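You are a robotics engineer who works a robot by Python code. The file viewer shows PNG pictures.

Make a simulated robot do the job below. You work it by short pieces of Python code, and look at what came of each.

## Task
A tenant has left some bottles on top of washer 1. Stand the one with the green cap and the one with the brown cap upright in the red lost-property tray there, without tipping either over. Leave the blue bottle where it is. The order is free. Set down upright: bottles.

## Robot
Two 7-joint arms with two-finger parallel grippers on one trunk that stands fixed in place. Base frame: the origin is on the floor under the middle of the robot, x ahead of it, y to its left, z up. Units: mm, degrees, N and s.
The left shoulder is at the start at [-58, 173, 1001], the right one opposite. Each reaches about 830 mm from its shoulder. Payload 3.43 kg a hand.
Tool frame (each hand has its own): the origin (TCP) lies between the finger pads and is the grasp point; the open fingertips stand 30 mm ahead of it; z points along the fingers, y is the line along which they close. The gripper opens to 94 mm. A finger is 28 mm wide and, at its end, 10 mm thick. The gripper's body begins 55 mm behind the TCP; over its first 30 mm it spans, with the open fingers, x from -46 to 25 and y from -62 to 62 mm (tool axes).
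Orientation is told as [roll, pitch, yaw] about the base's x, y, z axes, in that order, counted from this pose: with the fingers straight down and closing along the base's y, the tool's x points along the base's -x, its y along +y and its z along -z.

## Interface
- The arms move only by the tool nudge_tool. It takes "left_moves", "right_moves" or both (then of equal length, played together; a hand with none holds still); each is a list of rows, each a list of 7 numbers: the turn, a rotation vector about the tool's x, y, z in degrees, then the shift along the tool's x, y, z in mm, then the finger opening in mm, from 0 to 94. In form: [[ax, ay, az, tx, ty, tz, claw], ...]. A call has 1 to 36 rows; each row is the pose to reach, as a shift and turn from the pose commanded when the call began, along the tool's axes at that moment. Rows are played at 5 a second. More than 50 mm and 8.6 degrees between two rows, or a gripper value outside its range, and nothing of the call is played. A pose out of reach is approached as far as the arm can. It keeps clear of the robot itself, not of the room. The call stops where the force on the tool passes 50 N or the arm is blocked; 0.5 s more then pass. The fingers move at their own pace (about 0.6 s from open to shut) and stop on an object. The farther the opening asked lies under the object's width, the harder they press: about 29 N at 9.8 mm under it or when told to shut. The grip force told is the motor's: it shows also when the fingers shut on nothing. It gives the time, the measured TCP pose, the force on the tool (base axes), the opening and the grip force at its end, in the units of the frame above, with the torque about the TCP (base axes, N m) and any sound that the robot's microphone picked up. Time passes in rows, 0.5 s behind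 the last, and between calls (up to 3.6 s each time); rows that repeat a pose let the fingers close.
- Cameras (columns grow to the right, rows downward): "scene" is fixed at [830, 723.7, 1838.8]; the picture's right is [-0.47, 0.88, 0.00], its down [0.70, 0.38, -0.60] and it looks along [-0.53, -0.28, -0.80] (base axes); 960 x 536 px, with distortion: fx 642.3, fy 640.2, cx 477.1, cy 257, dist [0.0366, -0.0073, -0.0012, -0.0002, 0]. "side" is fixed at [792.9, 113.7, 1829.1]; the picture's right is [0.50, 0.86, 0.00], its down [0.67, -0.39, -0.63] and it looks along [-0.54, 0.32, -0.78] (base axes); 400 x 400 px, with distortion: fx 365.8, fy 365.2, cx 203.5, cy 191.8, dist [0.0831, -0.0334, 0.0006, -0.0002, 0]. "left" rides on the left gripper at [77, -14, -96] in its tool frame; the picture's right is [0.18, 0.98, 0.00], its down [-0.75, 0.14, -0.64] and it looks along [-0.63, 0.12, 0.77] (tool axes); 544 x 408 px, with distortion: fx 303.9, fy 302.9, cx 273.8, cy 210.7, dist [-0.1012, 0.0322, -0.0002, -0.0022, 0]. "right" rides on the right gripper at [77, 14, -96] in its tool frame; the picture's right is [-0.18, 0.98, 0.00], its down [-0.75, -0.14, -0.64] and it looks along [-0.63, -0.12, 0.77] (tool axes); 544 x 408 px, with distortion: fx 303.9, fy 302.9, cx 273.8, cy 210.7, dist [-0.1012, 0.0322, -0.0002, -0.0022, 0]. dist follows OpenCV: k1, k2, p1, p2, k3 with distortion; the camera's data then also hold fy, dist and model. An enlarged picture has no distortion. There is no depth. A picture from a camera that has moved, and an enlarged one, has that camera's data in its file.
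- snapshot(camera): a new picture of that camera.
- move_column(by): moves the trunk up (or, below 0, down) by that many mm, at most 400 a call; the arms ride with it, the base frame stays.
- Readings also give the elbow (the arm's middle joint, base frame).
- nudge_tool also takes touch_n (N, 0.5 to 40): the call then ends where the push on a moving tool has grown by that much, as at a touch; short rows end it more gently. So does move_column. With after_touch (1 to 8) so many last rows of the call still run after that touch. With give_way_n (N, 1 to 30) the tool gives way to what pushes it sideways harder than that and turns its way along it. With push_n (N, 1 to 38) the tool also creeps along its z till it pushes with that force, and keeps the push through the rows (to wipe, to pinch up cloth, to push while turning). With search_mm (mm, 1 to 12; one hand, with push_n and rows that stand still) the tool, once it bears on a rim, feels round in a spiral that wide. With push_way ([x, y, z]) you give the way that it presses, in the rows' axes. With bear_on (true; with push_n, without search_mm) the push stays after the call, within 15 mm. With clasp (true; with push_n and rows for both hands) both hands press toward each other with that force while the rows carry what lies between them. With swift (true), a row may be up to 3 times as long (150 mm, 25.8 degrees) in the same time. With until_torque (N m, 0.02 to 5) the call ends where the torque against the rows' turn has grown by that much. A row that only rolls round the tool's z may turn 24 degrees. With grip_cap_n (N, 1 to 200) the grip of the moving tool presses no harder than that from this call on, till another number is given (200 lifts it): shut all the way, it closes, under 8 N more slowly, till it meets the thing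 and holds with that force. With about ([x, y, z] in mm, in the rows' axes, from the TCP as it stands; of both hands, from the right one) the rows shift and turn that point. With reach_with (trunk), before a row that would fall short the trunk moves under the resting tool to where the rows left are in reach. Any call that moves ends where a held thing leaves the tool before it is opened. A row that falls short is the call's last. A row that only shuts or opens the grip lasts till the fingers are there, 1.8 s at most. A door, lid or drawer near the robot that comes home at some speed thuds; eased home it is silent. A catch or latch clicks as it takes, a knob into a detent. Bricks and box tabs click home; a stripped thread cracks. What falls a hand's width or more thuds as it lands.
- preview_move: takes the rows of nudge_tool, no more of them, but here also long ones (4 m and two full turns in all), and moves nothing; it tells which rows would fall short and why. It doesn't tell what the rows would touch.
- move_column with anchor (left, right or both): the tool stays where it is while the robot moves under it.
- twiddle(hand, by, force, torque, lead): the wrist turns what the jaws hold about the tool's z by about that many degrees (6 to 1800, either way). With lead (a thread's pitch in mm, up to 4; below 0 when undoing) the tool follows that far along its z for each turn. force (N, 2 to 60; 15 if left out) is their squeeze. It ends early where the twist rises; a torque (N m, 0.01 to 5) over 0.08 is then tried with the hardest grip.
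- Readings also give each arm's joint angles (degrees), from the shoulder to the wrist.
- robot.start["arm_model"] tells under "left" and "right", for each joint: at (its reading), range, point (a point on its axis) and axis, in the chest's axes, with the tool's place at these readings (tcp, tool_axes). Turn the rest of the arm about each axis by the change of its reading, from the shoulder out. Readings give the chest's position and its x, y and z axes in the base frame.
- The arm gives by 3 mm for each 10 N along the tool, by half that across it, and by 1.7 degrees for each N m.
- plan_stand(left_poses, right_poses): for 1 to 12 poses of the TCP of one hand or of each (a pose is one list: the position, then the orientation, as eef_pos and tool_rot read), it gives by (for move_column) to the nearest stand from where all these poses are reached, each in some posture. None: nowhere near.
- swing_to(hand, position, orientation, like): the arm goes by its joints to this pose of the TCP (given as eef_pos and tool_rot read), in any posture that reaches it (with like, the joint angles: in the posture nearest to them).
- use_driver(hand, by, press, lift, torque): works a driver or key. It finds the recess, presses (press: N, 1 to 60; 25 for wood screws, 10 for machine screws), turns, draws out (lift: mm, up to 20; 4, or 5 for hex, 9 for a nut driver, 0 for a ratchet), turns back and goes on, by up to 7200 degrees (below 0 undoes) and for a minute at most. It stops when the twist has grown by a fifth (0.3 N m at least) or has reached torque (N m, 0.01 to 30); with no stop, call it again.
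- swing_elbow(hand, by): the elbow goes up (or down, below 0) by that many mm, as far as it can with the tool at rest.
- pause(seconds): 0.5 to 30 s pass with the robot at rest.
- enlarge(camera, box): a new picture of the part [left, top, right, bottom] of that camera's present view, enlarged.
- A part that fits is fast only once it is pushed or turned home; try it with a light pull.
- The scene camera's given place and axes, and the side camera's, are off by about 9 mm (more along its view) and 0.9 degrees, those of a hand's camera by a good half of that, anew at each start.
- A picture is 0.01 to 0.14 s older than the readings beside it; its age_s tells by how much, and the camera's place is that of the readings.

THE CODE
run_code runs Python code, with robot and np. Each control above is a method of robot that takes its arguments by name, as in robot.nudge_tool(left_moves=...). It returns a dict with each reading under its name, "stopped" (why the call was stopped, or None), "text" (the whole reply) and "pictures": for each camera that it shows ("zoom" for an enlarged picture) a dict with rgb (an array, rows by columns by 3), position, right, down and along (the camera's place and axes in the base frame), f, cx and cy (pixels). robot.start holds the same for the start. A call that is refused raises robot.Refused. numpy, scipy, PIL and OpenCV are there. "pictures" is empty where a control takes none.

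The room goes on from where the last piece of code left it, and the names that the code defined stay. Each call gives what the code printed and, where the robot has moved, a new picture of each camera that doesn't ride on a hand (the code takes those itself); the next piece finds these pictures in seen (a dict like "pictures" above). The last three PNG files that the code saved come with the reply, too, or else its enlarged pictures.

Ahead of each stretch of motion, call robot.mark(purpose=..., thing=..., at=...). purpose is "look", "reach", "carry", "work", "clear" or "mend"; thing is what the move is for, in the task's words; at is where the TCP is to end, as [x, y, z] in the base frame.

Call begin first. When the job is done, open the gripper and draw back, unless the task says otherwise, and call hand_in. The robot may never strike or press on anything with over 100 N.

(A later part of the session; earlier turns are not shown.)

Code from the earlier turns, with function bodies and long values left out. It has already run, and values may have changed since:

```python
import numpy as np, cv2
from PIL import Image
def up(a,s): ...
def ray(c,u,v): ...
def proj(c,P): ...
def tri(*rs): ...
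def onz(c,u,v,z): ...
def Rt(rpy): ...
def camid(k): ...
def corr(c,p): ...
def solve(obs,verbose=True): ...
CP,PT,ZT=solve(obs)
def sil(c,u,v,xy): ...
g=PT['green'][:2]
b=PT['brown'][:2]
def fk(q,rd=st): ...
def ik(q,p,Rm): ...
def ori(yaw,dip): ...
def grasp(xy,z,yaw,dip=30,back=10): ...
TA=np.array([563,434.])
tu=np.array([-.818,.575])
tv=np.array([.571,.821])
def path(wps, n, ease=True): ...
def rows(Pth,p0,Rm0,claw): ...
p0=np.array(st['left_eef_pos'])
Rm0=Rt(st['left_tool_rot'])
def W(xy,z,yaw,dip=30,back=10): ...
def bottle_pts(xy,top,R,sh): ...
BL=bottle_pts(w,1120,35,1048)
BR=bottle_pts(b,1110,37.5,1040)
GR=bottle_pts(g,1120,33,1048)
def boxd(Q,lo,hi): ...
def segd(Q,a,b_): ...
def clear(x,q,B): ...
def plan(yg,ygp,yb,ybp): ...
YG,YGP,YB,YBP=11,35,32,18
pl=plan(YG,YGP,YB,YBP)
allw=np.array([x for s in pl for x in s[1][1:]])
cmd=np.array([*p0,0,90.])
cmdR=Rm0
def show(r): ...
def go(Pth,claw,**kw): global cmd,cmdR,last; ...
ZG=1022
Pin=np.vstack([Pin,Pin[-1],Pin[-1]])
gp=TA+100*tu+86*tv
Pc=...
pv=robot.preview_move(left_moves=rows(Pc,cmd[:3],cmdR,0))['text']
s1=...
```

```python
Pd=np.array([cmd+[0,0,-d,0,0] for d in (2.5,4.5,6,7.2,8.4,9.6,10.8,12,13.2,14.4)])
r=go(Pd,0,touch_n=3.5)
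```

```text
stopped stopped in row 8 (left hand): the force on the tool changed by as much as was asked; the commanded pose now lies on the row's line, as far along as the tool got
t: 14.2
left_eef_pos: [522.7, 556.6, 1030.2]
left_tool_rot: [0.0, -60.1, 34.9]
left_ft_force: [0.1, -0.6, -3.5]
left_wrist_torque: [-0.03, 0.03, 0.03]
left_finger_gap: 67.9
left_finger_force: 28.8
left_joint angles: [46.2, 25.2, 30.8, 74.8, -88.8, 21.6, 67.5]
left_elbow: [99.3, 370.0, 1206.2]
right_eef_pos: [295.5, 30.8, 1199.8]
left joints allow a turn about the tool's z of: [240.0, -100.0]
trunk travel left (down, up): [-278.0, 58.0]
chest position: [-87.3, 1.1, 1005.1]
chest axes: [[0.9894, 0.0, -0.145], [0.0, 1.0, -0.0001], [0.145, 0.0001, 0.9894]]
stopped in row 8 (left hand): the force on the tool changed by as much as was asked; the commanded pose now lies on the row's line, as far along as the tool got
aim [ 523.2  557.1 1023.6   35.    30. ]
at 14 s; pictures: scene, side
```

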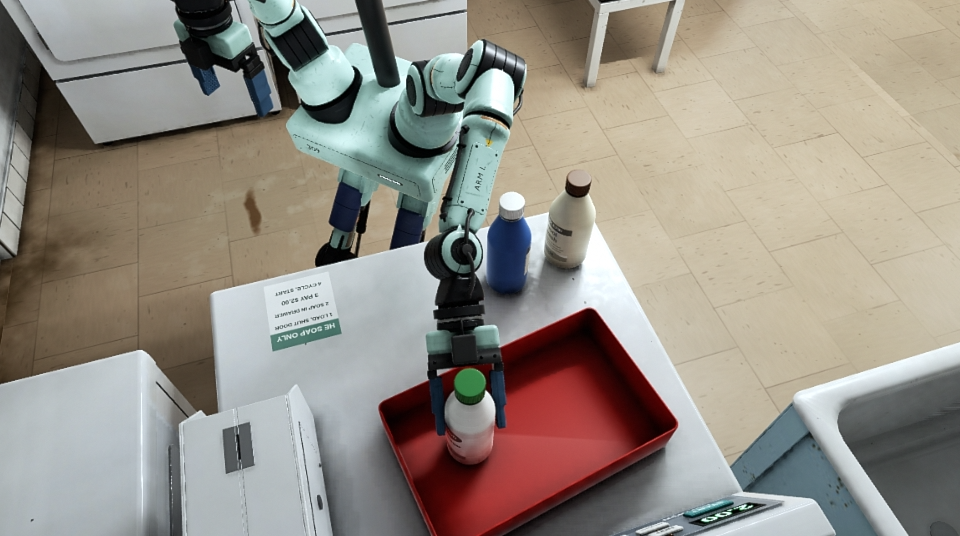

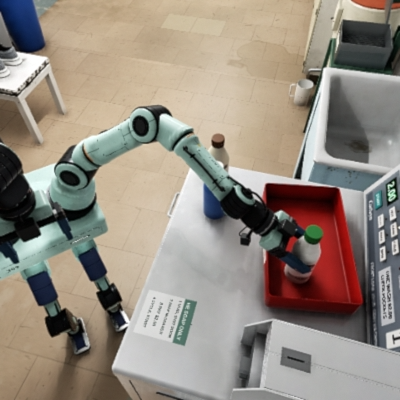

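```python
ZB=1018;YB=38
c0=cmd.copy();c1=c0+[0,0,-1,0,0]
up1=np.array([458,511,1122,35,32.])
Pclr=np.vstack([c1,c1,c1,path([c1,c1+[-33,-23,32,0,0],up1],7)])
clawc=[0,80,94]+[94]*7
Pov=path([up1,[395,505,1185,36,36],[290,503,1205,37,39],[180,503,1200,38,38],[98,507,1160,YB,34],W(b,ZB+14,YB,back=78)],18)
print(robot.preview_move(left_moves=rows(np.vstack([Pclr,Pov,[W(b,ZB,YB)]]),cmd[:3],cmdR,94))['text'])
GR2=bottle_pts(gp,1120,34,1040)+[0,0,3]
q=last['left_joint angles']
for x in np.vstack([Pclr,Pov,path([Pov[-1],W(b,ZB,YB)],5)]):
    q,e=ik(q,x[:3],ori(*x[3:]));pts=fk(q)[2]
    print(x.round(),q.round(),round(e,3),pts[3].round().tolist(),[clear(x,q,B) for B in (GR2,BL,BR)])
```

```text
every row is in reach
[ 523.  557. 1029.   35.   30.] [ 46.  25.  31.  75. -89.  22.  68.] 0.0 [100.0, 369.0, 1205.0] ['f12', 'a9', 'a99']
[ 523.  557. 1029.   35.   30.] [ 46.  25.  31.  75. -89.  22.  68.] 0.0 [100.0, 369.0, 1205.0] ['f12', 'a9', 'a99']
[ 523.  557. 1029.   35.   30.] [ 46.  25.  31.  75. -89.  22.  68.] 0.0 [100.0, 369.0, 1205.0] ['f12', 'a9', 'a99']
[ 516.  552. 1034.   35.   30.] [ 47.  23.  31.  77. -89.  21.  69.] 0.001 [94.0, 366.0, 1213.0] ['f13', 'a13', 'a104']
[ 502.  543. 1047.   35.   30.] [ 47.  19.  31.  81. -89.  21.  71.] 0.0 [81.0, 357.0, 1229.0] ['f13', 'a22', 'a113']
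[ 490.  534. 1061.   35.   30.] [ 48.  16.  31.  85. -87.  21.  71.] 0.0 [68.0, 347.0, 1243.0] ['f18', 'a32', 'a124']
[ 479.  526. 1078.   35.   30.] [ 50.  12.  32.  87. -83.  21.  67.] 0.001 [56.0, 338.0, 1255.0] ['f29', 'a44', 'a134']
[ 469.  519. 1095.   35.   31.] [ 51.   9.  34.  88. -75.  22.  61.] 0.0 [46.0, 329.0, 1265.0] ['f41', 'a58', 'a145']
[ 461.  513. 1114.   35.   32.] [ 53.   7.  36.  87. -66.  23.  53.] 0.001 [38.0, 320.0, 1273.0] ['f50', 'w69', 'a157']
[ 458.  511. 1122.   35.   32.] [ 54.   6.  37.  87. -63.  24.  50.] 0.0 [35.0, 317.0, 1276.0] ['f53', 'c71', 'a163']
[ 455.  511. 1127.   35.   32.] [ 54.   5.  37.  87. -60.  25.  48.] 0.001 [32.0, 315.0, 1278.0] ['f55', 'c69', 'a166']
[ 446.  509. 1141.   35.   33.] [ 56.   3.  38.  86. -53.  26.  41.] 0.0 [26.0, 307.0, 1284.0] ['f61', 'c62', 'b172']
[ 430.  507. 1160.   36.   34.] [ 58.  -0.  38.  85. -42.  28.  32.] 0.001 [16.0, 293.0, 1293.0] ['f75', 'c58', 'b171']
[ 406.  505. 1180.   36.   36.] [ 58.  -5.  34.  86. -30.  30.  22.] 0.0 [2.0, 275.0, 1303.0] ['f98', 'c51', 'c166']
[ 375.  504. 1192.   36.   37.] [ 56. -10.  28.  88. -19.  31.  13.] 0.001 [-15.0, 254.0, 1312.0] ['f124', 'c46', 'c150']
[ 342.  504. 1200.   37.   38.] [ 53. -15.  21.  91. -11.  33.   5.] 0.0 [-34.0, 238.0, 1318.0] ['f151', 'c53', 'c134']
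[ 309.  503. 1204.   37.   39.] [ 49. -19.  14.  95.  -6.  34.  -1.] 0.0 [-55.0, 223.0, 1321.0] ['f178', 'c68', 'c121']
[ 275.  503. 1205.   37.   39.] [ 46. -24.   8.  99.  -3.  35.  -6.] 0.0 [-77.0, 210.0, 1322.0] ['f206', 'f76', 'f108']
[ 242.  503. 1204.   38.   39.] [ 43. -28.   3. 103.  -0.  35. -10.] 0.0 [-100.0, 197.0, 1321.0] ['f234', 'f58', 'f85']
[ 208.  503. 1202.   38.   38.] [ 41. -33.  -3. 107.   1.  35. -14.] 0.0 [-124.0, 186.0, 1318.0] ['f264', 'f52', 'f66']
[ 174.  503. 1199.   38.   38.] [ 38. -37.  -8. 111.   1.  35. -17.] 0.0 [-148.0, 176.0, 1313.0] ['f294', 'f50', 'f59']
[ 142.  504. 1191.   38.   37.] [ 36. -41. -13. 115.   1.  34. -21.] 0.0 [-173.0, 168.0, 1304.0] ['f322', 'f52', 'f51']
[ 113.  506. 1176.   38.   35.] [ 33. -46. -18. 119.   1.  32. -26.] 0.0 [-198.0, 163.0, 1294.0] ['f348', 'f65', 'f46']
[  95.  507. 1150.   38.   33.] [ 30. -49. -23. 125.   0.  26. -29.] 0.0 [-218.0, 162.0, 1283.0] ['f360', 'f68', 'f44']
[  91.  506. 1119.   38.   32.] [ 27. -50. -27. 132.  -0.  19. -32.] 0.0 [-231.0, 168.0, 1276.0] ['f357', 'f67', 'f38']
[  89.  506. 1093.   38.   31.] [ 25. -51. -31. 136.  -1.  13. -34.] 0.0 [-239.0, 177.0, 1271.0] ['f355', 'f64', 'f37']
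[  89.  505. 1077.   38.   30.] [ 23. -51. -34. 139.  -2.   9. -35.] 0.0 [-244.0, 184.0, 1267.0] ['f354', 'f59', 'f31']
[  89.  505. 1071.   38.   30.] [ 22. -51. -35. 140.  -2.   8. -35.] 0.0 [-245.0, 187.0, 1266.0] ['f353', 'f57', 'f29']
[  95.  510. 1064.   38.   30.] [ 20. -49. -36. 140.  -2.   6. -35.] 0.0 [-241.0, 198.0, 1268.0] ['f345', 'f49', 'f22']
[ 107.  518. 1053.   38.   30.] [ 17. -46. -38. 139.  -2.   2. -36.] 0.0 [-232.0, 218.0, 1271.0] ['f332', 'f37', 'f12']
[ 118.  527. 1041.   38.   30.] [ 14. -43. -41. 139.  -2.  -1. -36.] 0.0 [-223.0, 237.0, 1273.0] ['f320', 'f28', 'f9']
[ 129.  536. 1030.   38.   30.] [ 10. -41. -45. 138.  -3.  -4. -36.] 0.0 [-213.0, 257.0, 1274.0] ['f307', 'f21', 'f9']
[ 135.  541. 1023.   38.   30.] [  7. -39. -47. 137.  -3.  -6. -36.] 0.0 [-207.0, 268.0, 1273.0] ['f300', 'f19', 'f9']
at 14 s; pictures: scene, side
```

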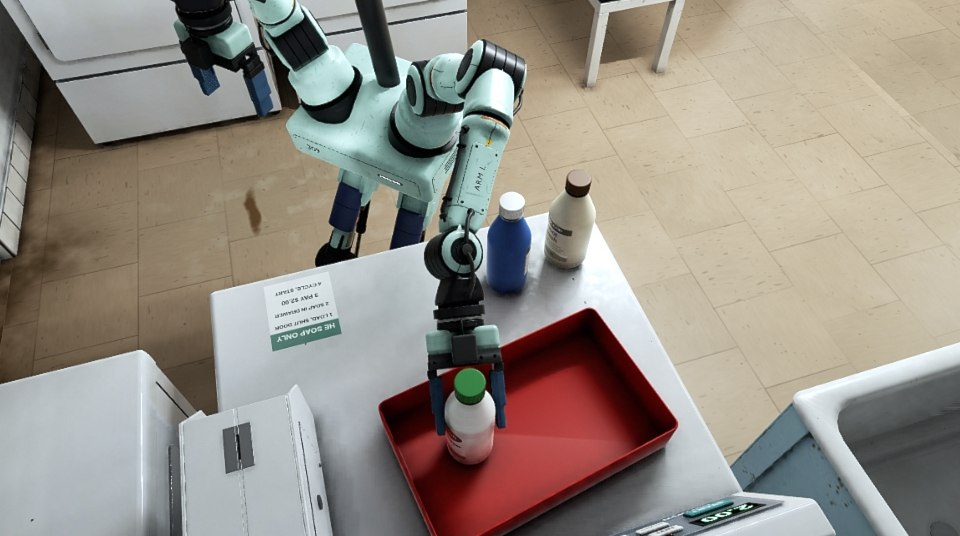

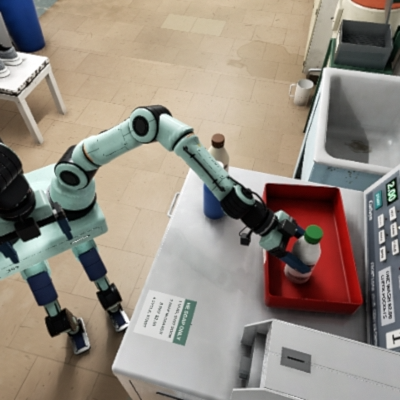

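```python
robot.mark(purpose='clear',thing='bottle with the green cap',at=[float(x) for x in up1[:3]])
r=go(Pclr[1:],[0]+[94]*8)
if not r['stopped'] and r['left_finger_gap']>90:
    robot.mark(purpose='reach',thing='bottle with the brown cap',at=[float(x) for x in grasp(b,ZB,YB)])
    r=go(Pov,94)
s1=robot.snapshot(camera='left')['pictures']['left']
im=up(s1['rgb'],2).copy();c=corr(s1,CP['l'])
for B in (BR,BL):
    for u,v in proj(c,B.reshape(-1,36,3)[::4].reshape(-1,3)): cv2.circle(im,(int(2*u),int(2*v)),1,(255,0,0),-1)
Image.fromarray(im).save('a.png')
```

```text
stopped None
t: 17.6
left_eef_pos: [459.2, 512.5, 1120.9]
left_tool_rot: [0.5, -57.9, 34.6]
left_ft_force: [-0.1, -0.4, 1.2]
left_wrist_torque: [-0.02, 0.01, 0.01]
left_finger_gap: 93.8
left_finger_force: 0.0
left_joint angles: [52.3, 6.0, 35.0, 86.4, -62.4, 24.1, 49.4]
left_elbow: [34.5, 314.5, 1275.6]
right_eef_pos: [295.4, 30.7, 1199.9]
left joints allow a turn about the tool's z of: [220.0, -120.0]
trunk travel left (down, up): [-278.0, 58.0]
chest position: [-87.3, 1.0, 1005.2]
chest axes: [[0.9894, 0.0, -0.145], [0.0, 1.0, 0.0], [0.145, 0.0, 0.9894]]
aim [ 458.  511. 1122.   35.   32.]
stopped None
t: 21.7
left_eef_pos: [90.2, 505.8, 1071.5]
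left_tool_rot: [0.7, -60.1, 37.7]
left_ft_force: [-0.1, 0.2, -0.7]
left_wrist_torque: [0.01, 0.0, 0.0]
left_finger_gap: 93.8
left_finger_force: 0.1
left_joint angles: [22.0, -50.8, -34.7, 139.7, -3.4, 7.3, -34.4]
left_elbow: [-243.3, 186.1, 1267.0]
right_eef_pos: [295.4, 30.7, 1199.9]
left joints allow a turn about the tool's z of: [210.0, -280.0]
trunk travel left (down, up): [-278.0, 58.0]
chest position: [-87.2, 1.0, 1005.5]
chest axes: [[0.9895, 0.0, -0.1446], [0.0, 1.0, 0.0], [0.1446, 0.0, 0.9895]]
aim [  88.9  504.7 1071.    38.    30. ]
at 22 s; pictures: scene, side, a.png
```

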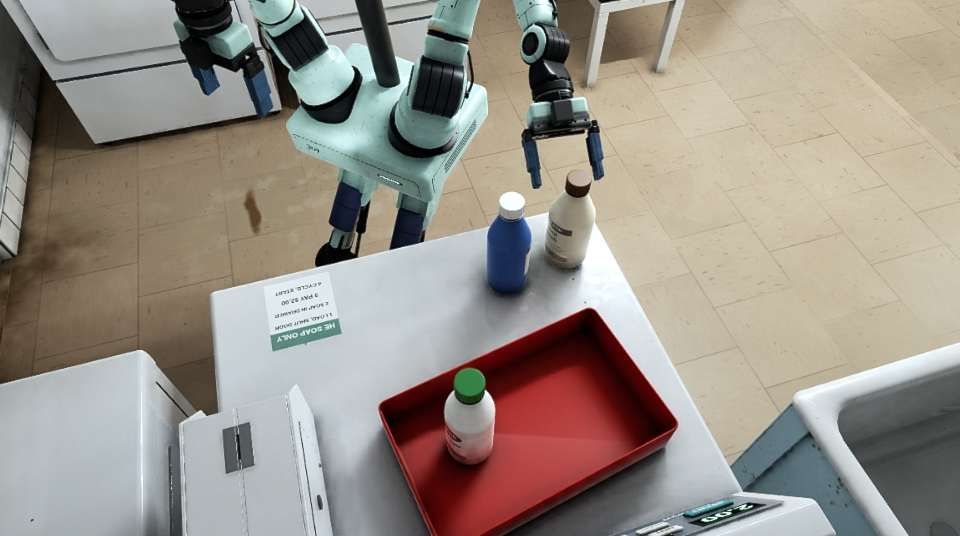

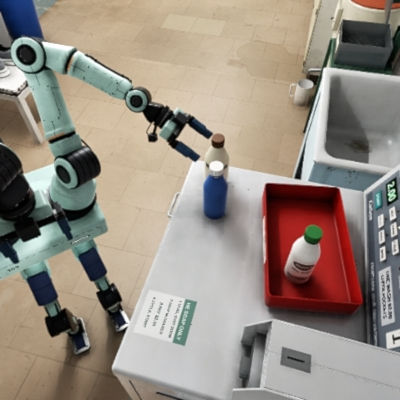

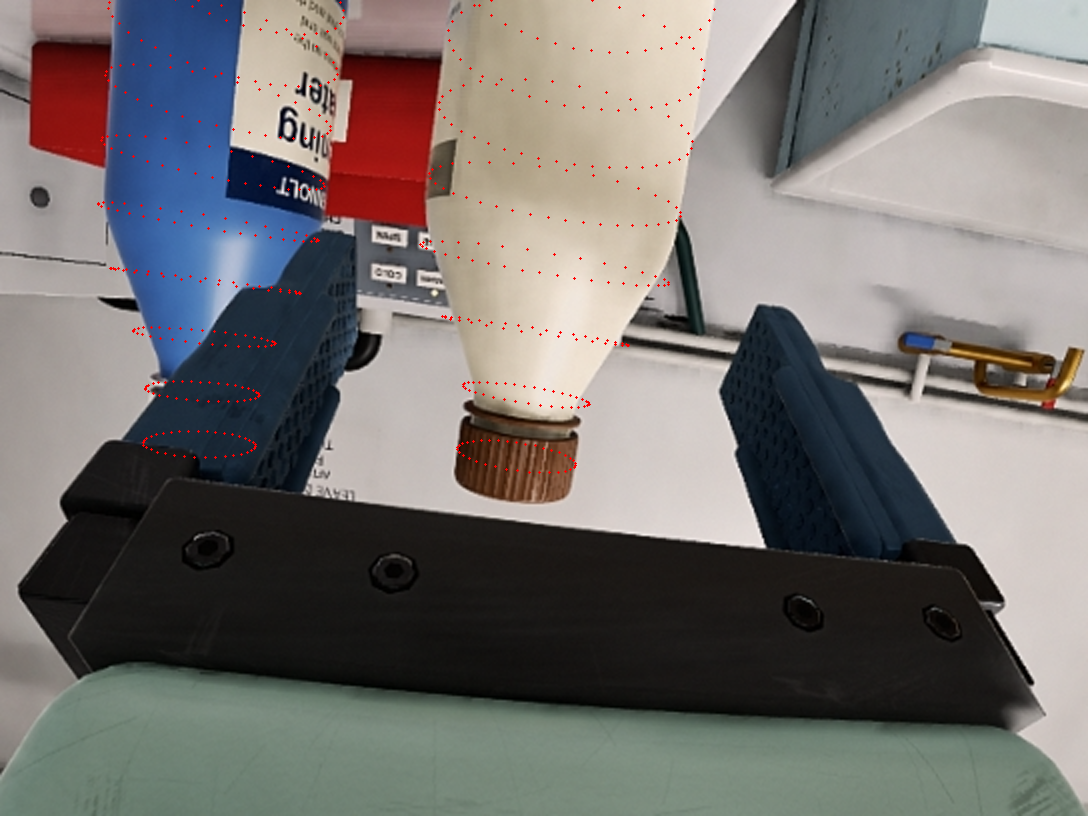

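```python
ZB=1017;YBP=24
bp=TA+277*tu+80*tv
Pin=path([cmd,W(b,ZB,YB)],6)
Pc=path([W(b,ZB,YB),W(b+[4,6],ZB+65,YB),W(b+[50,45],ZB+102,YB-3),W(bp-[36,14],ZB+102,YBP+1),W(bp,ZB+66,YBP),W(bp,ZB+10,YBP)],22)
pv=robot.preview_move(left_moves=rows(np.vstack([Pin,Pc]),cmd[:3],cmdR,94))['text'];print(pv,bp)
q=last['left_joint angles']
for x in np.vstack([Pin,Pc]):
    q,e=ik(q,x[:3],ori(*x[3:]));pts=fk(q)[2]
    print(x.round(),q.round(),round(e,3),pts[3].round().tolist(),[clear(x,q,B) for B in (GR2,BL)])
if pv=='every row is in reach':
    r=go(np.vstack([Pin,Pin[-1],Pin[-1]]),[94]*6+[78,0])
    s1=robot.snapshot(camera='left')['pictures']['left']
    Image.fromarray(up(s1['rgb'],1.5)).save('a.png')
    Image.fromarray(robot.enlarge(camera='scene',box=[470,110,640,300])['pictures']['zoom']['rgb']).save('b.png')
```

```text
every row is in reach [382.094 658.955]
[  94.  508. 1066.   38.   30.] [ 21. -50. -35. 140.  -3.   6. -34.] 0.0 [-242.0, 195.0, 1267.0] ['f348', 'f51']
[ 103.  516. 1056.   38.   30.] [ 18. -47. -38. 139.  -3.   3. -35.] 0.0 [-235.0, 211.0, 1270.0] ['f337', 'f41']
[ 112.  523. 1046.   38.   30.] [ 15. -45. -40. 139.  -3.   0. -35.] 0.0 [-228.0, 228.0, 1272.0] ['f326', 'f32']
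[ 121.  530. 1037.   38.   30.] [ 12. -42. -43. 139.  -4.  -2. -35.] 0.0 [-220.0, 244.0, 1273.0] ['f316', 'f25']
[ 131.  537. 1027.   38.   30.] [  9. -40. -45. 138.  -4.  -5. -35.] 0.0 [-211.0, 260.0, 1274.0] ['f305', 'f20']
[ 135.  541. 1022.   38.   30.] [  7. -39. -47. 138.  -4.  -6. -35.] 0.001 [-207.0, 268.0, 1273.0] ['f300', 'f19']
[ 135.  541. 1025.   38.   30.] [  7. -39. -46. 137.  -4.  -6. -35.] 0.0 [-207.0, 266.0, 1274.0] ['f300', 'f19']
[ 135.  541. 1035.   38.   30.] [  9. -39. -44. 136.  -3.  -4. -35.] 0.001 [-207.0, 260.0, 1276.0] ['f300', 'f19']
[ 136.  542. 1050.   38.   30.] [ 12. -40. -41. 135.  -2.  -1. -34.] 0.0 [-206.0, 251.0, 1279.0] ['f299', 'f19']
[ 137.  544. 1070.   38.   30.] [ 14. -40. -38. 132.  -1.   3. -33.] 0.0 [-203.0, 242.0, 1283.0] ['f299', 'f22']
[ 141.  548. 1091.   38.   30.] [ 16. -39. -35. 129.  -1.   7. -32.] 0.0 [-199.0, 235.0, 1287.0] ['f297', 'f27']
[ 152.  560. 1108.   37.   30.] [ 15. -37. -34. 124.  -0.  10. -31.] 0.0 [-189.0, 244.0, 1289.0] ['f288', 'f31']
[ 167.  573. 1119.   36.   30.] [ 12. -34. -36. 119.   0.  12. -32.] 0.001 [-178.0, 258.0, 1291.0] ['f276', 'f38']
[ 185.  586. 1124.   35.   30.] [  8. -31. -38. 114.   1.  14. -32.] 0.001 [-164.0, 274.0, 1290.0] ['f260', 'f39']
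[ 205.  596. 1124.   34.   30.] [  3. -29. -42. 110.   2.  14. -33.] 0.0 [-150.0, 291.0, 1289.0] ['f242', 'f37']
[ 226.  605. 1124.   32.   30.] [ -3. -26. -46. 107.   3.  15. -34.] 0.0 [-135.0, 307.0, 1286.0] ['f222', 'b31']
[ 247.  612. 1124.   31.   30.] [-10. -23. -51. 103.   4.  16. -36.] 0.0 [-120.0, 320.0, 1283.0] ['f203', 'b30']
[ 269.  619. 1124.   29.   30.] [-17. -21. -57.  99.   5.  17. -37.] 0.001 [-103.0, 333.0, 1280.0] ['f184', 'b31']
[ 290.  626. 1124.   28.   30.] [-26. -19. -65.  94.   7.  18. -39.] 0.0 [-85.0, 344.0, 1275.0] ['f164', 'b34']
[ 312.  632. 1124.   26.   30.] [-37. -17. -75.  90.   9.  20. -41.] 0.001 [-66.0, 354.0, 1270.0] ['f144', 'c40']
[ 334.  640. 1124.   25.   30.] [-51. -16. -88.  84.   9.  21. -40.] 0.001 [-47.0, 364.0, 1263.0] ['f125', 'c44']
[ 354.  647. 1117.   25.   30.] [ -66.  -17. -101.   80.    6.   22.  -38.] 0.001 [-31.0, 377.0, 1252.0] ['f108', 'c46']
[ 370.  654. 1101.   24.   30.] [ -75.  -19. -108.   78.    2.   21.  -36.] 0.0 [-21.0, 390.0, 1239.0] ['f94', 'c45']
[ 374.  655. 1080.   24.   30.] [ -78.  -21. -110.   79.    1.   18.  -36.] 0.0 [-19.0, 399.0, 1231.0] ['f84', 'c41']
[ 374.  655. 1060.   24.   30.] [ -78.  -23. -111.   81.    0.   15.  -37.] 0.0 [-21.0, 405.0, 1224.0] ['f79', 'c40']
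[ 374.  655. 1045.   24.   30.] [ -79.  -24. -111.   83.   -0.   13.  -38.] 0.0 [-22.0, 410.0, 1219.0] ['f78', 'a37']
[ 374.  655. 1035.   24.   30.] [ -79.  -25. -111.   84.   -1.   12.  -38.] 0.001 [-23.0, 414.0, 1216.0] ['f78', 'a34']
[ 374.  655. 1032.   24.   30.] [ -79.  -25. -112.   84.   -1.   11.  -38.] 0.0 [-23.0, 415.0, 1214.0] ['f78', 'a33']
stopped None
t: 24.4
left_eef_pos: [136.7, 541.4, 1020.9]
left_tool_rot: [0.7, -60.0, 37.5]
left_ft_force: [-0.5, 0.1, -0.7]
left_mean force: [0.22, -0.42, -0.11]
left_wrist_torque: [0.02, -0.02, 0.01]
left_finger_gap: 76.3
left_finger_force: 29.1
left_joint angles: [7.0, -38.6, -46.9, 137.7, -4.4, -6.5, -34.7]
left_elbow: [-203.8, 268.9, 1274.4]
right_eef_pos: [295.4, 30.7, 1199.9]
left joints allow a turn about the tool's z of: [220.0, -310.0]
trunk travel left (down, up): [-278.0, 58.0]
chest position: [-87.2, 1.0, 1005.5]
chest axes: [[0.9895, 0.0, -0.1446], [0.0, 1.0, 0.0], [0.1446, 0.0, 0.9895]]
aim [ 135.3  540.9 1022.    38.    30. ]
at 24 s; pictures: scene, side, a.png, b.png
```

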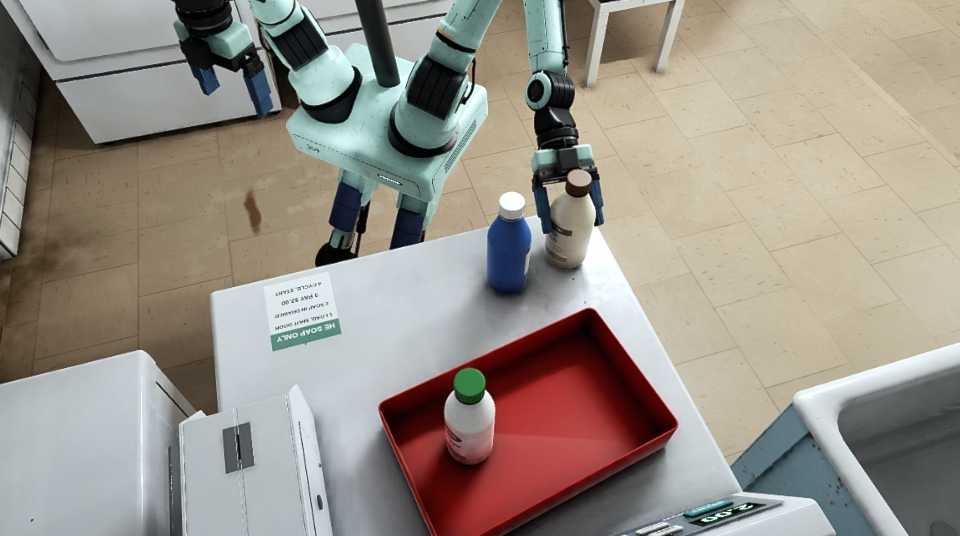

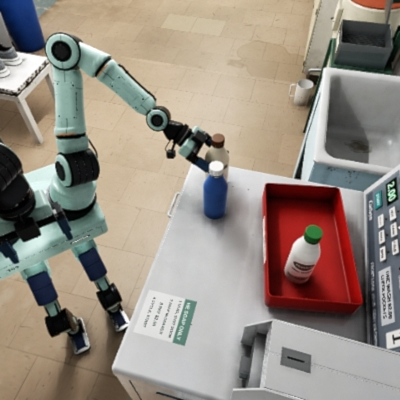

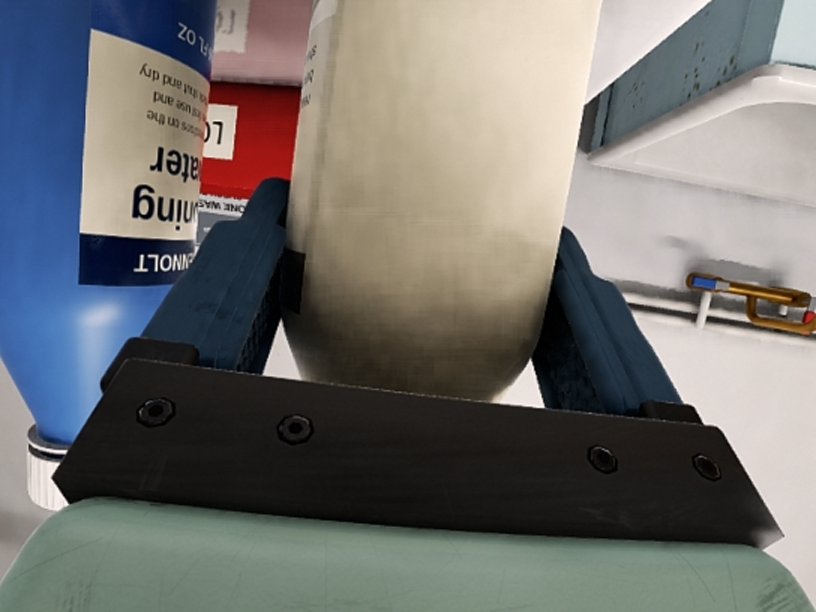

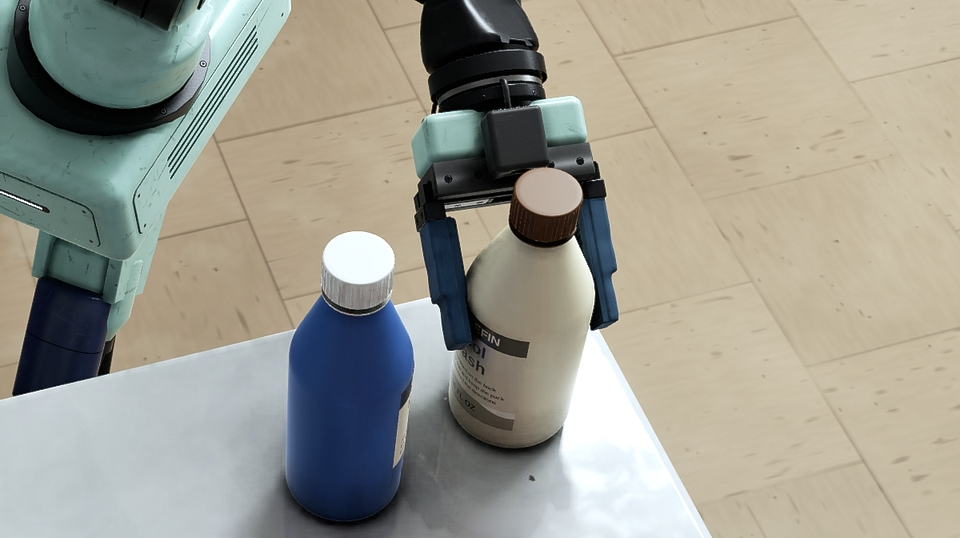

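```python
Pc=path([cmd,W(b+[3,7],ZB+65,YB),W(b+[48,52],ZB+102,YB-3),W(bp-[37,10],ZB+102,YBP+1),W(bp,ZB+66,YBP),W(bp,ZB+9,YBP)],23)
pv=robot.preview_move(left_moves=rows(Pc,cmd[:3],cmdR,0))['text'];print(pv)
if pv=='every row is in reach':
    robot.mark(purpose='carry',thing='bottle with the brown cap',at=[float(x) for x in grasp(bp,ZB+2,YBP)])
    r=go(Pc,0)
    if not r['stopped'] and r['left_ft_force'][2]<-2 and np.linalg.norm(np.array(r['left_eef_pos'])-cmd[:3])<5:
        Pd=np.array([cmd+[0,0,-d,0,0] for d in (2.5,4.5,6,7.2,8.4,9.6,10.8,12,13.2,14.4)])
        r=go(Pd,0,touch_n=4.5)
    s1=robot.snapshot(camera='left')['pictures']['left']
    Image.fromarray(up(s1['rgb'],1.5)).save('a.png')
    e1=robot.enlarge(camera='scene',box=[440,250,680,480])['pictures']['zoom'];Image.fromarray(e1['rgb']).save('b.png')
    e2=robot.enlarge(camera='side',box=[190,120,350,280])['pictures']['zoom'];Image.fromarray(up(e2['rgb'],2)).save('c.png')
```

```text
every row is in reach
stopped None
t: 30.2
left_eef_pos: [373.7, 656.8, 1030.2]
left_tool_rot: [-0.1, -60.1, 24.4]
left_ft_force: [-0.6, -0.4, -4.8]
left_wrist_torque: [-0.02, 0.04, -0.02]
left_finger_gap: 76.3
left_finger_force: 28.7
left_joint angles: [-78.9, -25.5, -110.8, 84.3, -3.6, 10.6, -36.0]
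left_elbow: [-24.7, 417.5, 1212.7]
right_eef_pos: [295.7, 31.2, 1199.8]
left joints allow a turn about the tool's z of: [190.0, -260.0]
trunk travel left (down, up): [-278.0, 58.0]
chest position: [-87.0, 1.4, 1005.6]
chest axes: [[0.9894, -0.0001, -0.1449], [0.0, 1.0, -0.0004], [0.1449, 0.0004, 0.9894]]
aim [ 374.2  655.4 1031.    24.    30. ]
stopped stopped in row 6 (left hand): the force on the tool changed by as much as was asked; the commanded pose now lies on the row's line, as far along as the tool got
t: 31.9
left_eef_pos: [375.1, 655.5, 1025.6]
left_tool_rot: [0.0, -60.2, 24.2]
left_ft_force: [0.1, -0.1, -2.5]
left_wrist_torque: [0.09, 0.02, -0.03]
left_finger_gap: 76.3
left_finger_force: 29.0
left_joint angles: [-79.1, -26.0, -111.0, 84.7, -3.9, 9.9, -36.2]
left_elbow: [-21.6, 417.4, 1207.8]
right_eef_pos: [295.5, 30.8, 1199.8]
left joints allow a turn about the tool's z of: [190.0, -260.0]
trunk travel left (down, up): [-278.0, 57.0]
chest position: [-87.2, 1.1, 1005.5]
chest axes: [[0.9895, 0.0, -0.1447], [0.0, 1.0, -0.0001], [0.1447, 0.0001, 0.9895]]
stopped in row 6 (left hand): the force on the tool changed by as much as was asked; the commanded pose now lies on the row's line, as far along as the tool got
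aim [ 374.2  655.4 1016.6   24.    30. ]
at 32 s; pictures: scene, side, a.png, b.png, c.png
```

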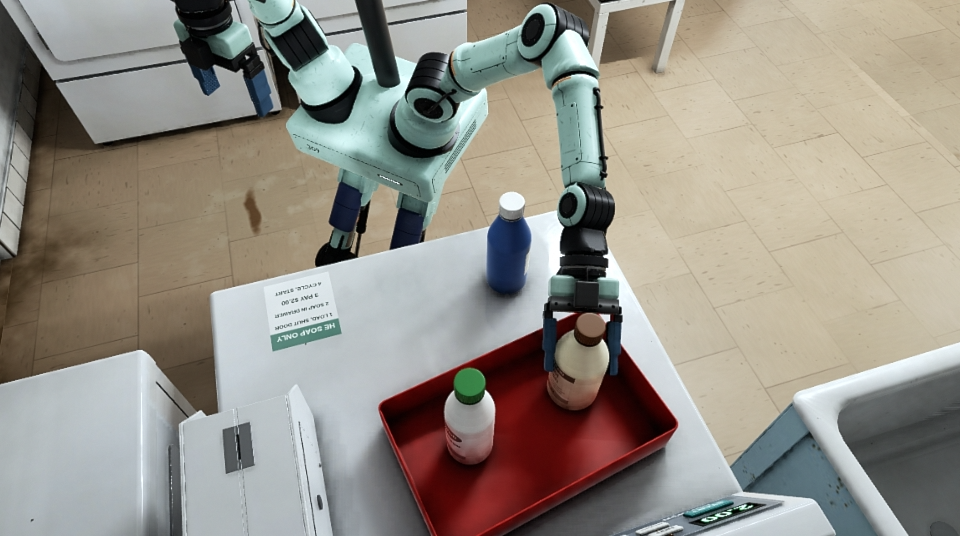

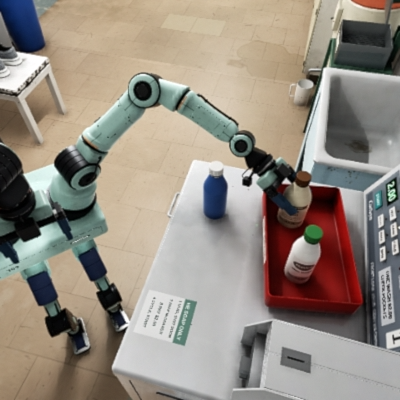

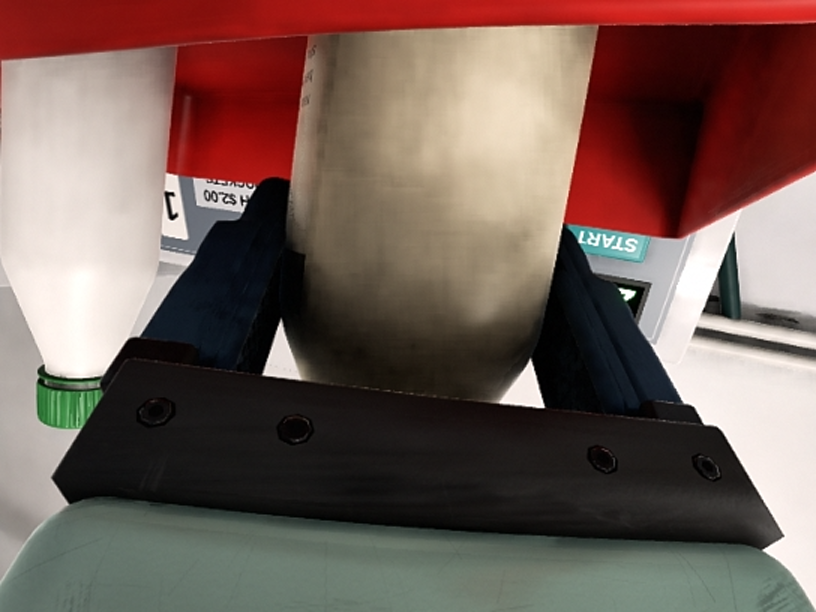

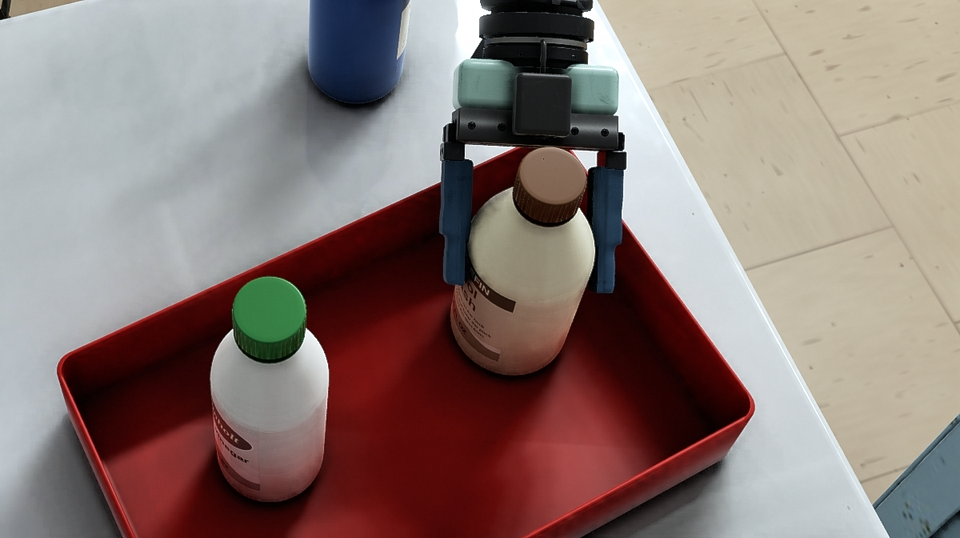

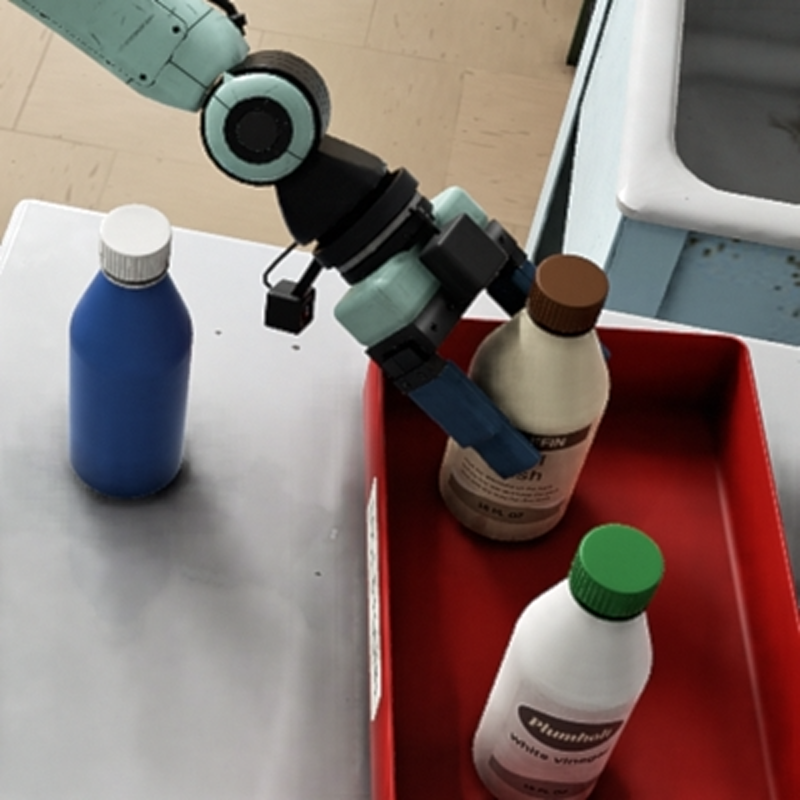

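```python
c1=cmd+[0,0,-1.2,0,0];d=np.array([np.cos(np.radians(YBP)),np.sin(np.radians(YBP))])
end=c1+[*(-125*d+[-4,9]),175,0,4]
Pclr=np.vstack([c1,c1,path([c1,c1+[*(-42*d),32,0,0],end],10)])
q=last['left_joint angles']
cl=[]
for x in Pclr:
    q,e=ik(q,x[:3],ori(*x[3:]));cl.append(clear(x,q,BL))
pv=robot.preview_move(left_moves=rows(Pclr,cmd[:3],cmdR,94))['text'];print(pv,cl)
if pv=='every row is in reach' and min(int(c[1:]) for c in cl)>15:
    robot.mark(purpose='clear',thing='bottle with the brown cap',at=[float(x) for x in end[:3]])
    r=go(Pclr,[0]+[94]*11)
    e1=robot.enlarge(camera='scene',box=[370,180,700,530])['pictures']['zoom']
    e2=robot.enlarge(camera='side',box=[190,140,380,330])['pictures']['zoom']
    exp=np.array([[*gp,1122.5],[*bp,1112.5],PT['white'],PT['tA'],PT['tB'],PT['tC']])
    for e,k,s,fn in ((e1,'s',1.5,'a.png'),(e2,'d',2,'b.png')):
        im=up(e['rgb'],s).copy()
        for u,v in proj(corr(e,CP[k]),exp): cv2.circle(im,(int(s*u),int(s*v)),3,(255,0,255),-1)
        Image.fromarray(im).save(fn)
```

```text
every row is in reach ['a31', 'a31', 'a32', 'c32', 'b28', 'b24', 'b26', 'b35', 'b49', 'c67', 'c79', 'c85']
stopped None
t: 35.8
left_eef_pos: [256.9, 614.8, 1199.0]
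left_tool_rot: [-0.1, -55.8, 23.9]
left_ft_force: [-0.8, 0.9, -0.4]
left_wrist_torque: [-0.01, -0.02, -0.01]
left_finger_gap: 93.5
left_finger_force: 0.1
left_joint angles: [-16.8, -21.3, -52.5, 82.6, -1.7, 39.0, -31.7]
left_elbow: [-104.7, 331.0, 1280.0]
right_eef_pos: [295.4, 30.7, 1199.9]
left joints allow a turn about the tool's z of: [180.0, -230.0]
trunk travel left (down, up): [-278.0, 57.0]
chest position: [-87.2, 1.0, 1005.5]
chest axes: [[0.9895, 0.0, -0.1447], [0.0, 1.0, 0.0], [0.1447, 0.0, 0.9895]]
aim [ 256.9  613.7 1199.4   24.    34. ]
at 36 s; pictures: scene, side, a.png, b.png
```

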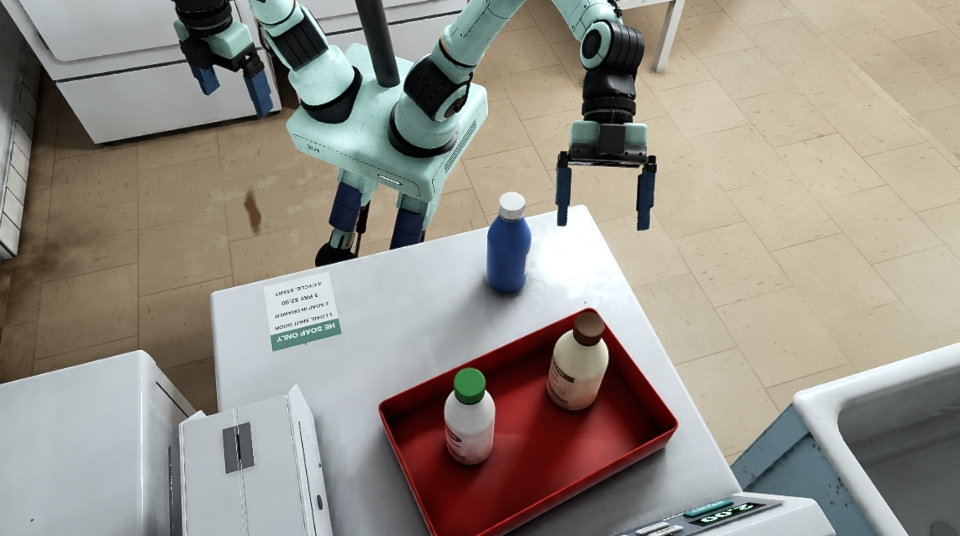

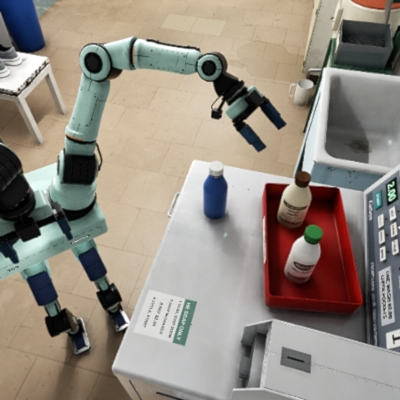

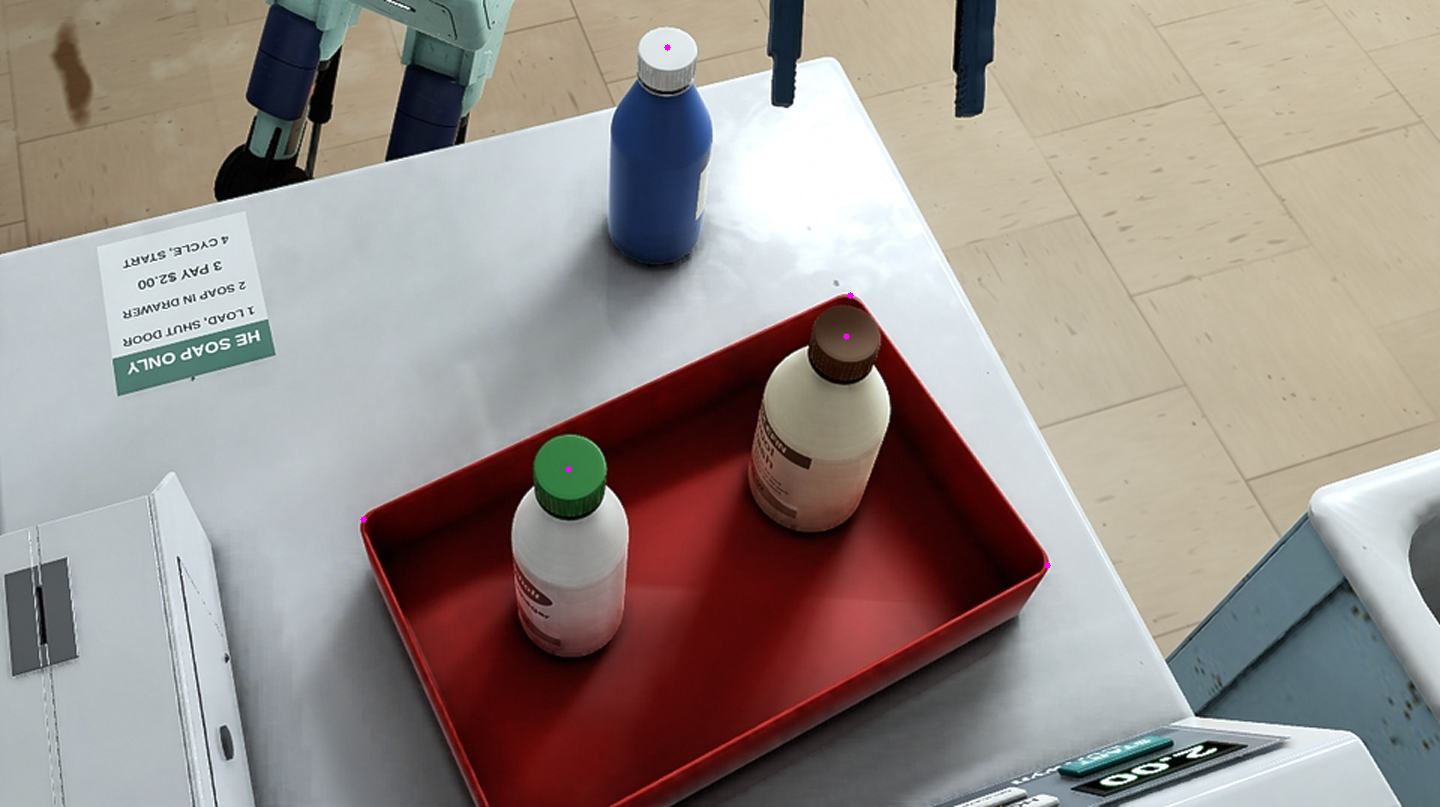

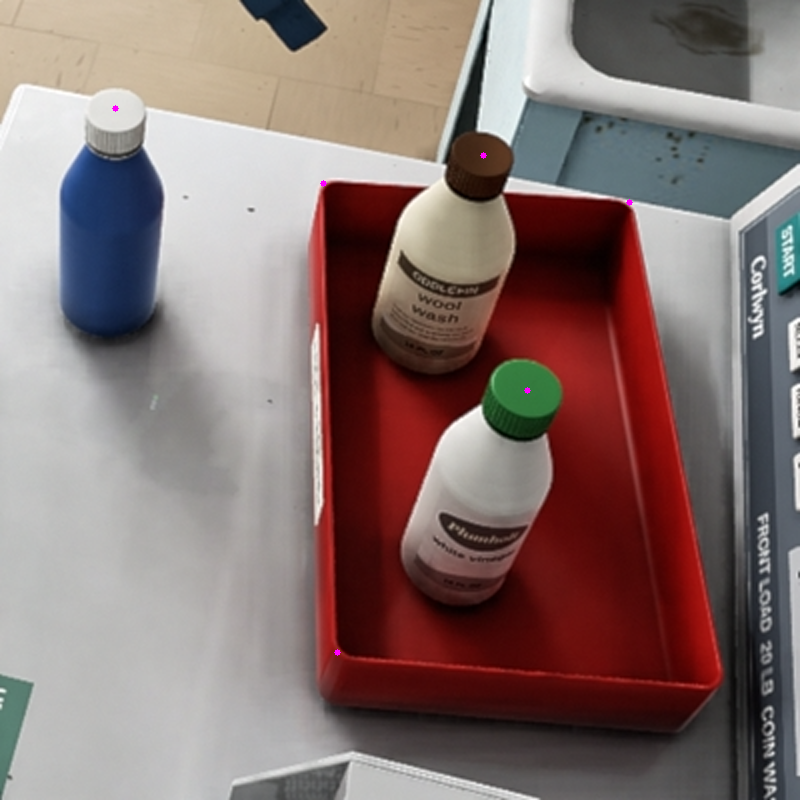

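Request:
hand_in()

```text
Handed in.
```

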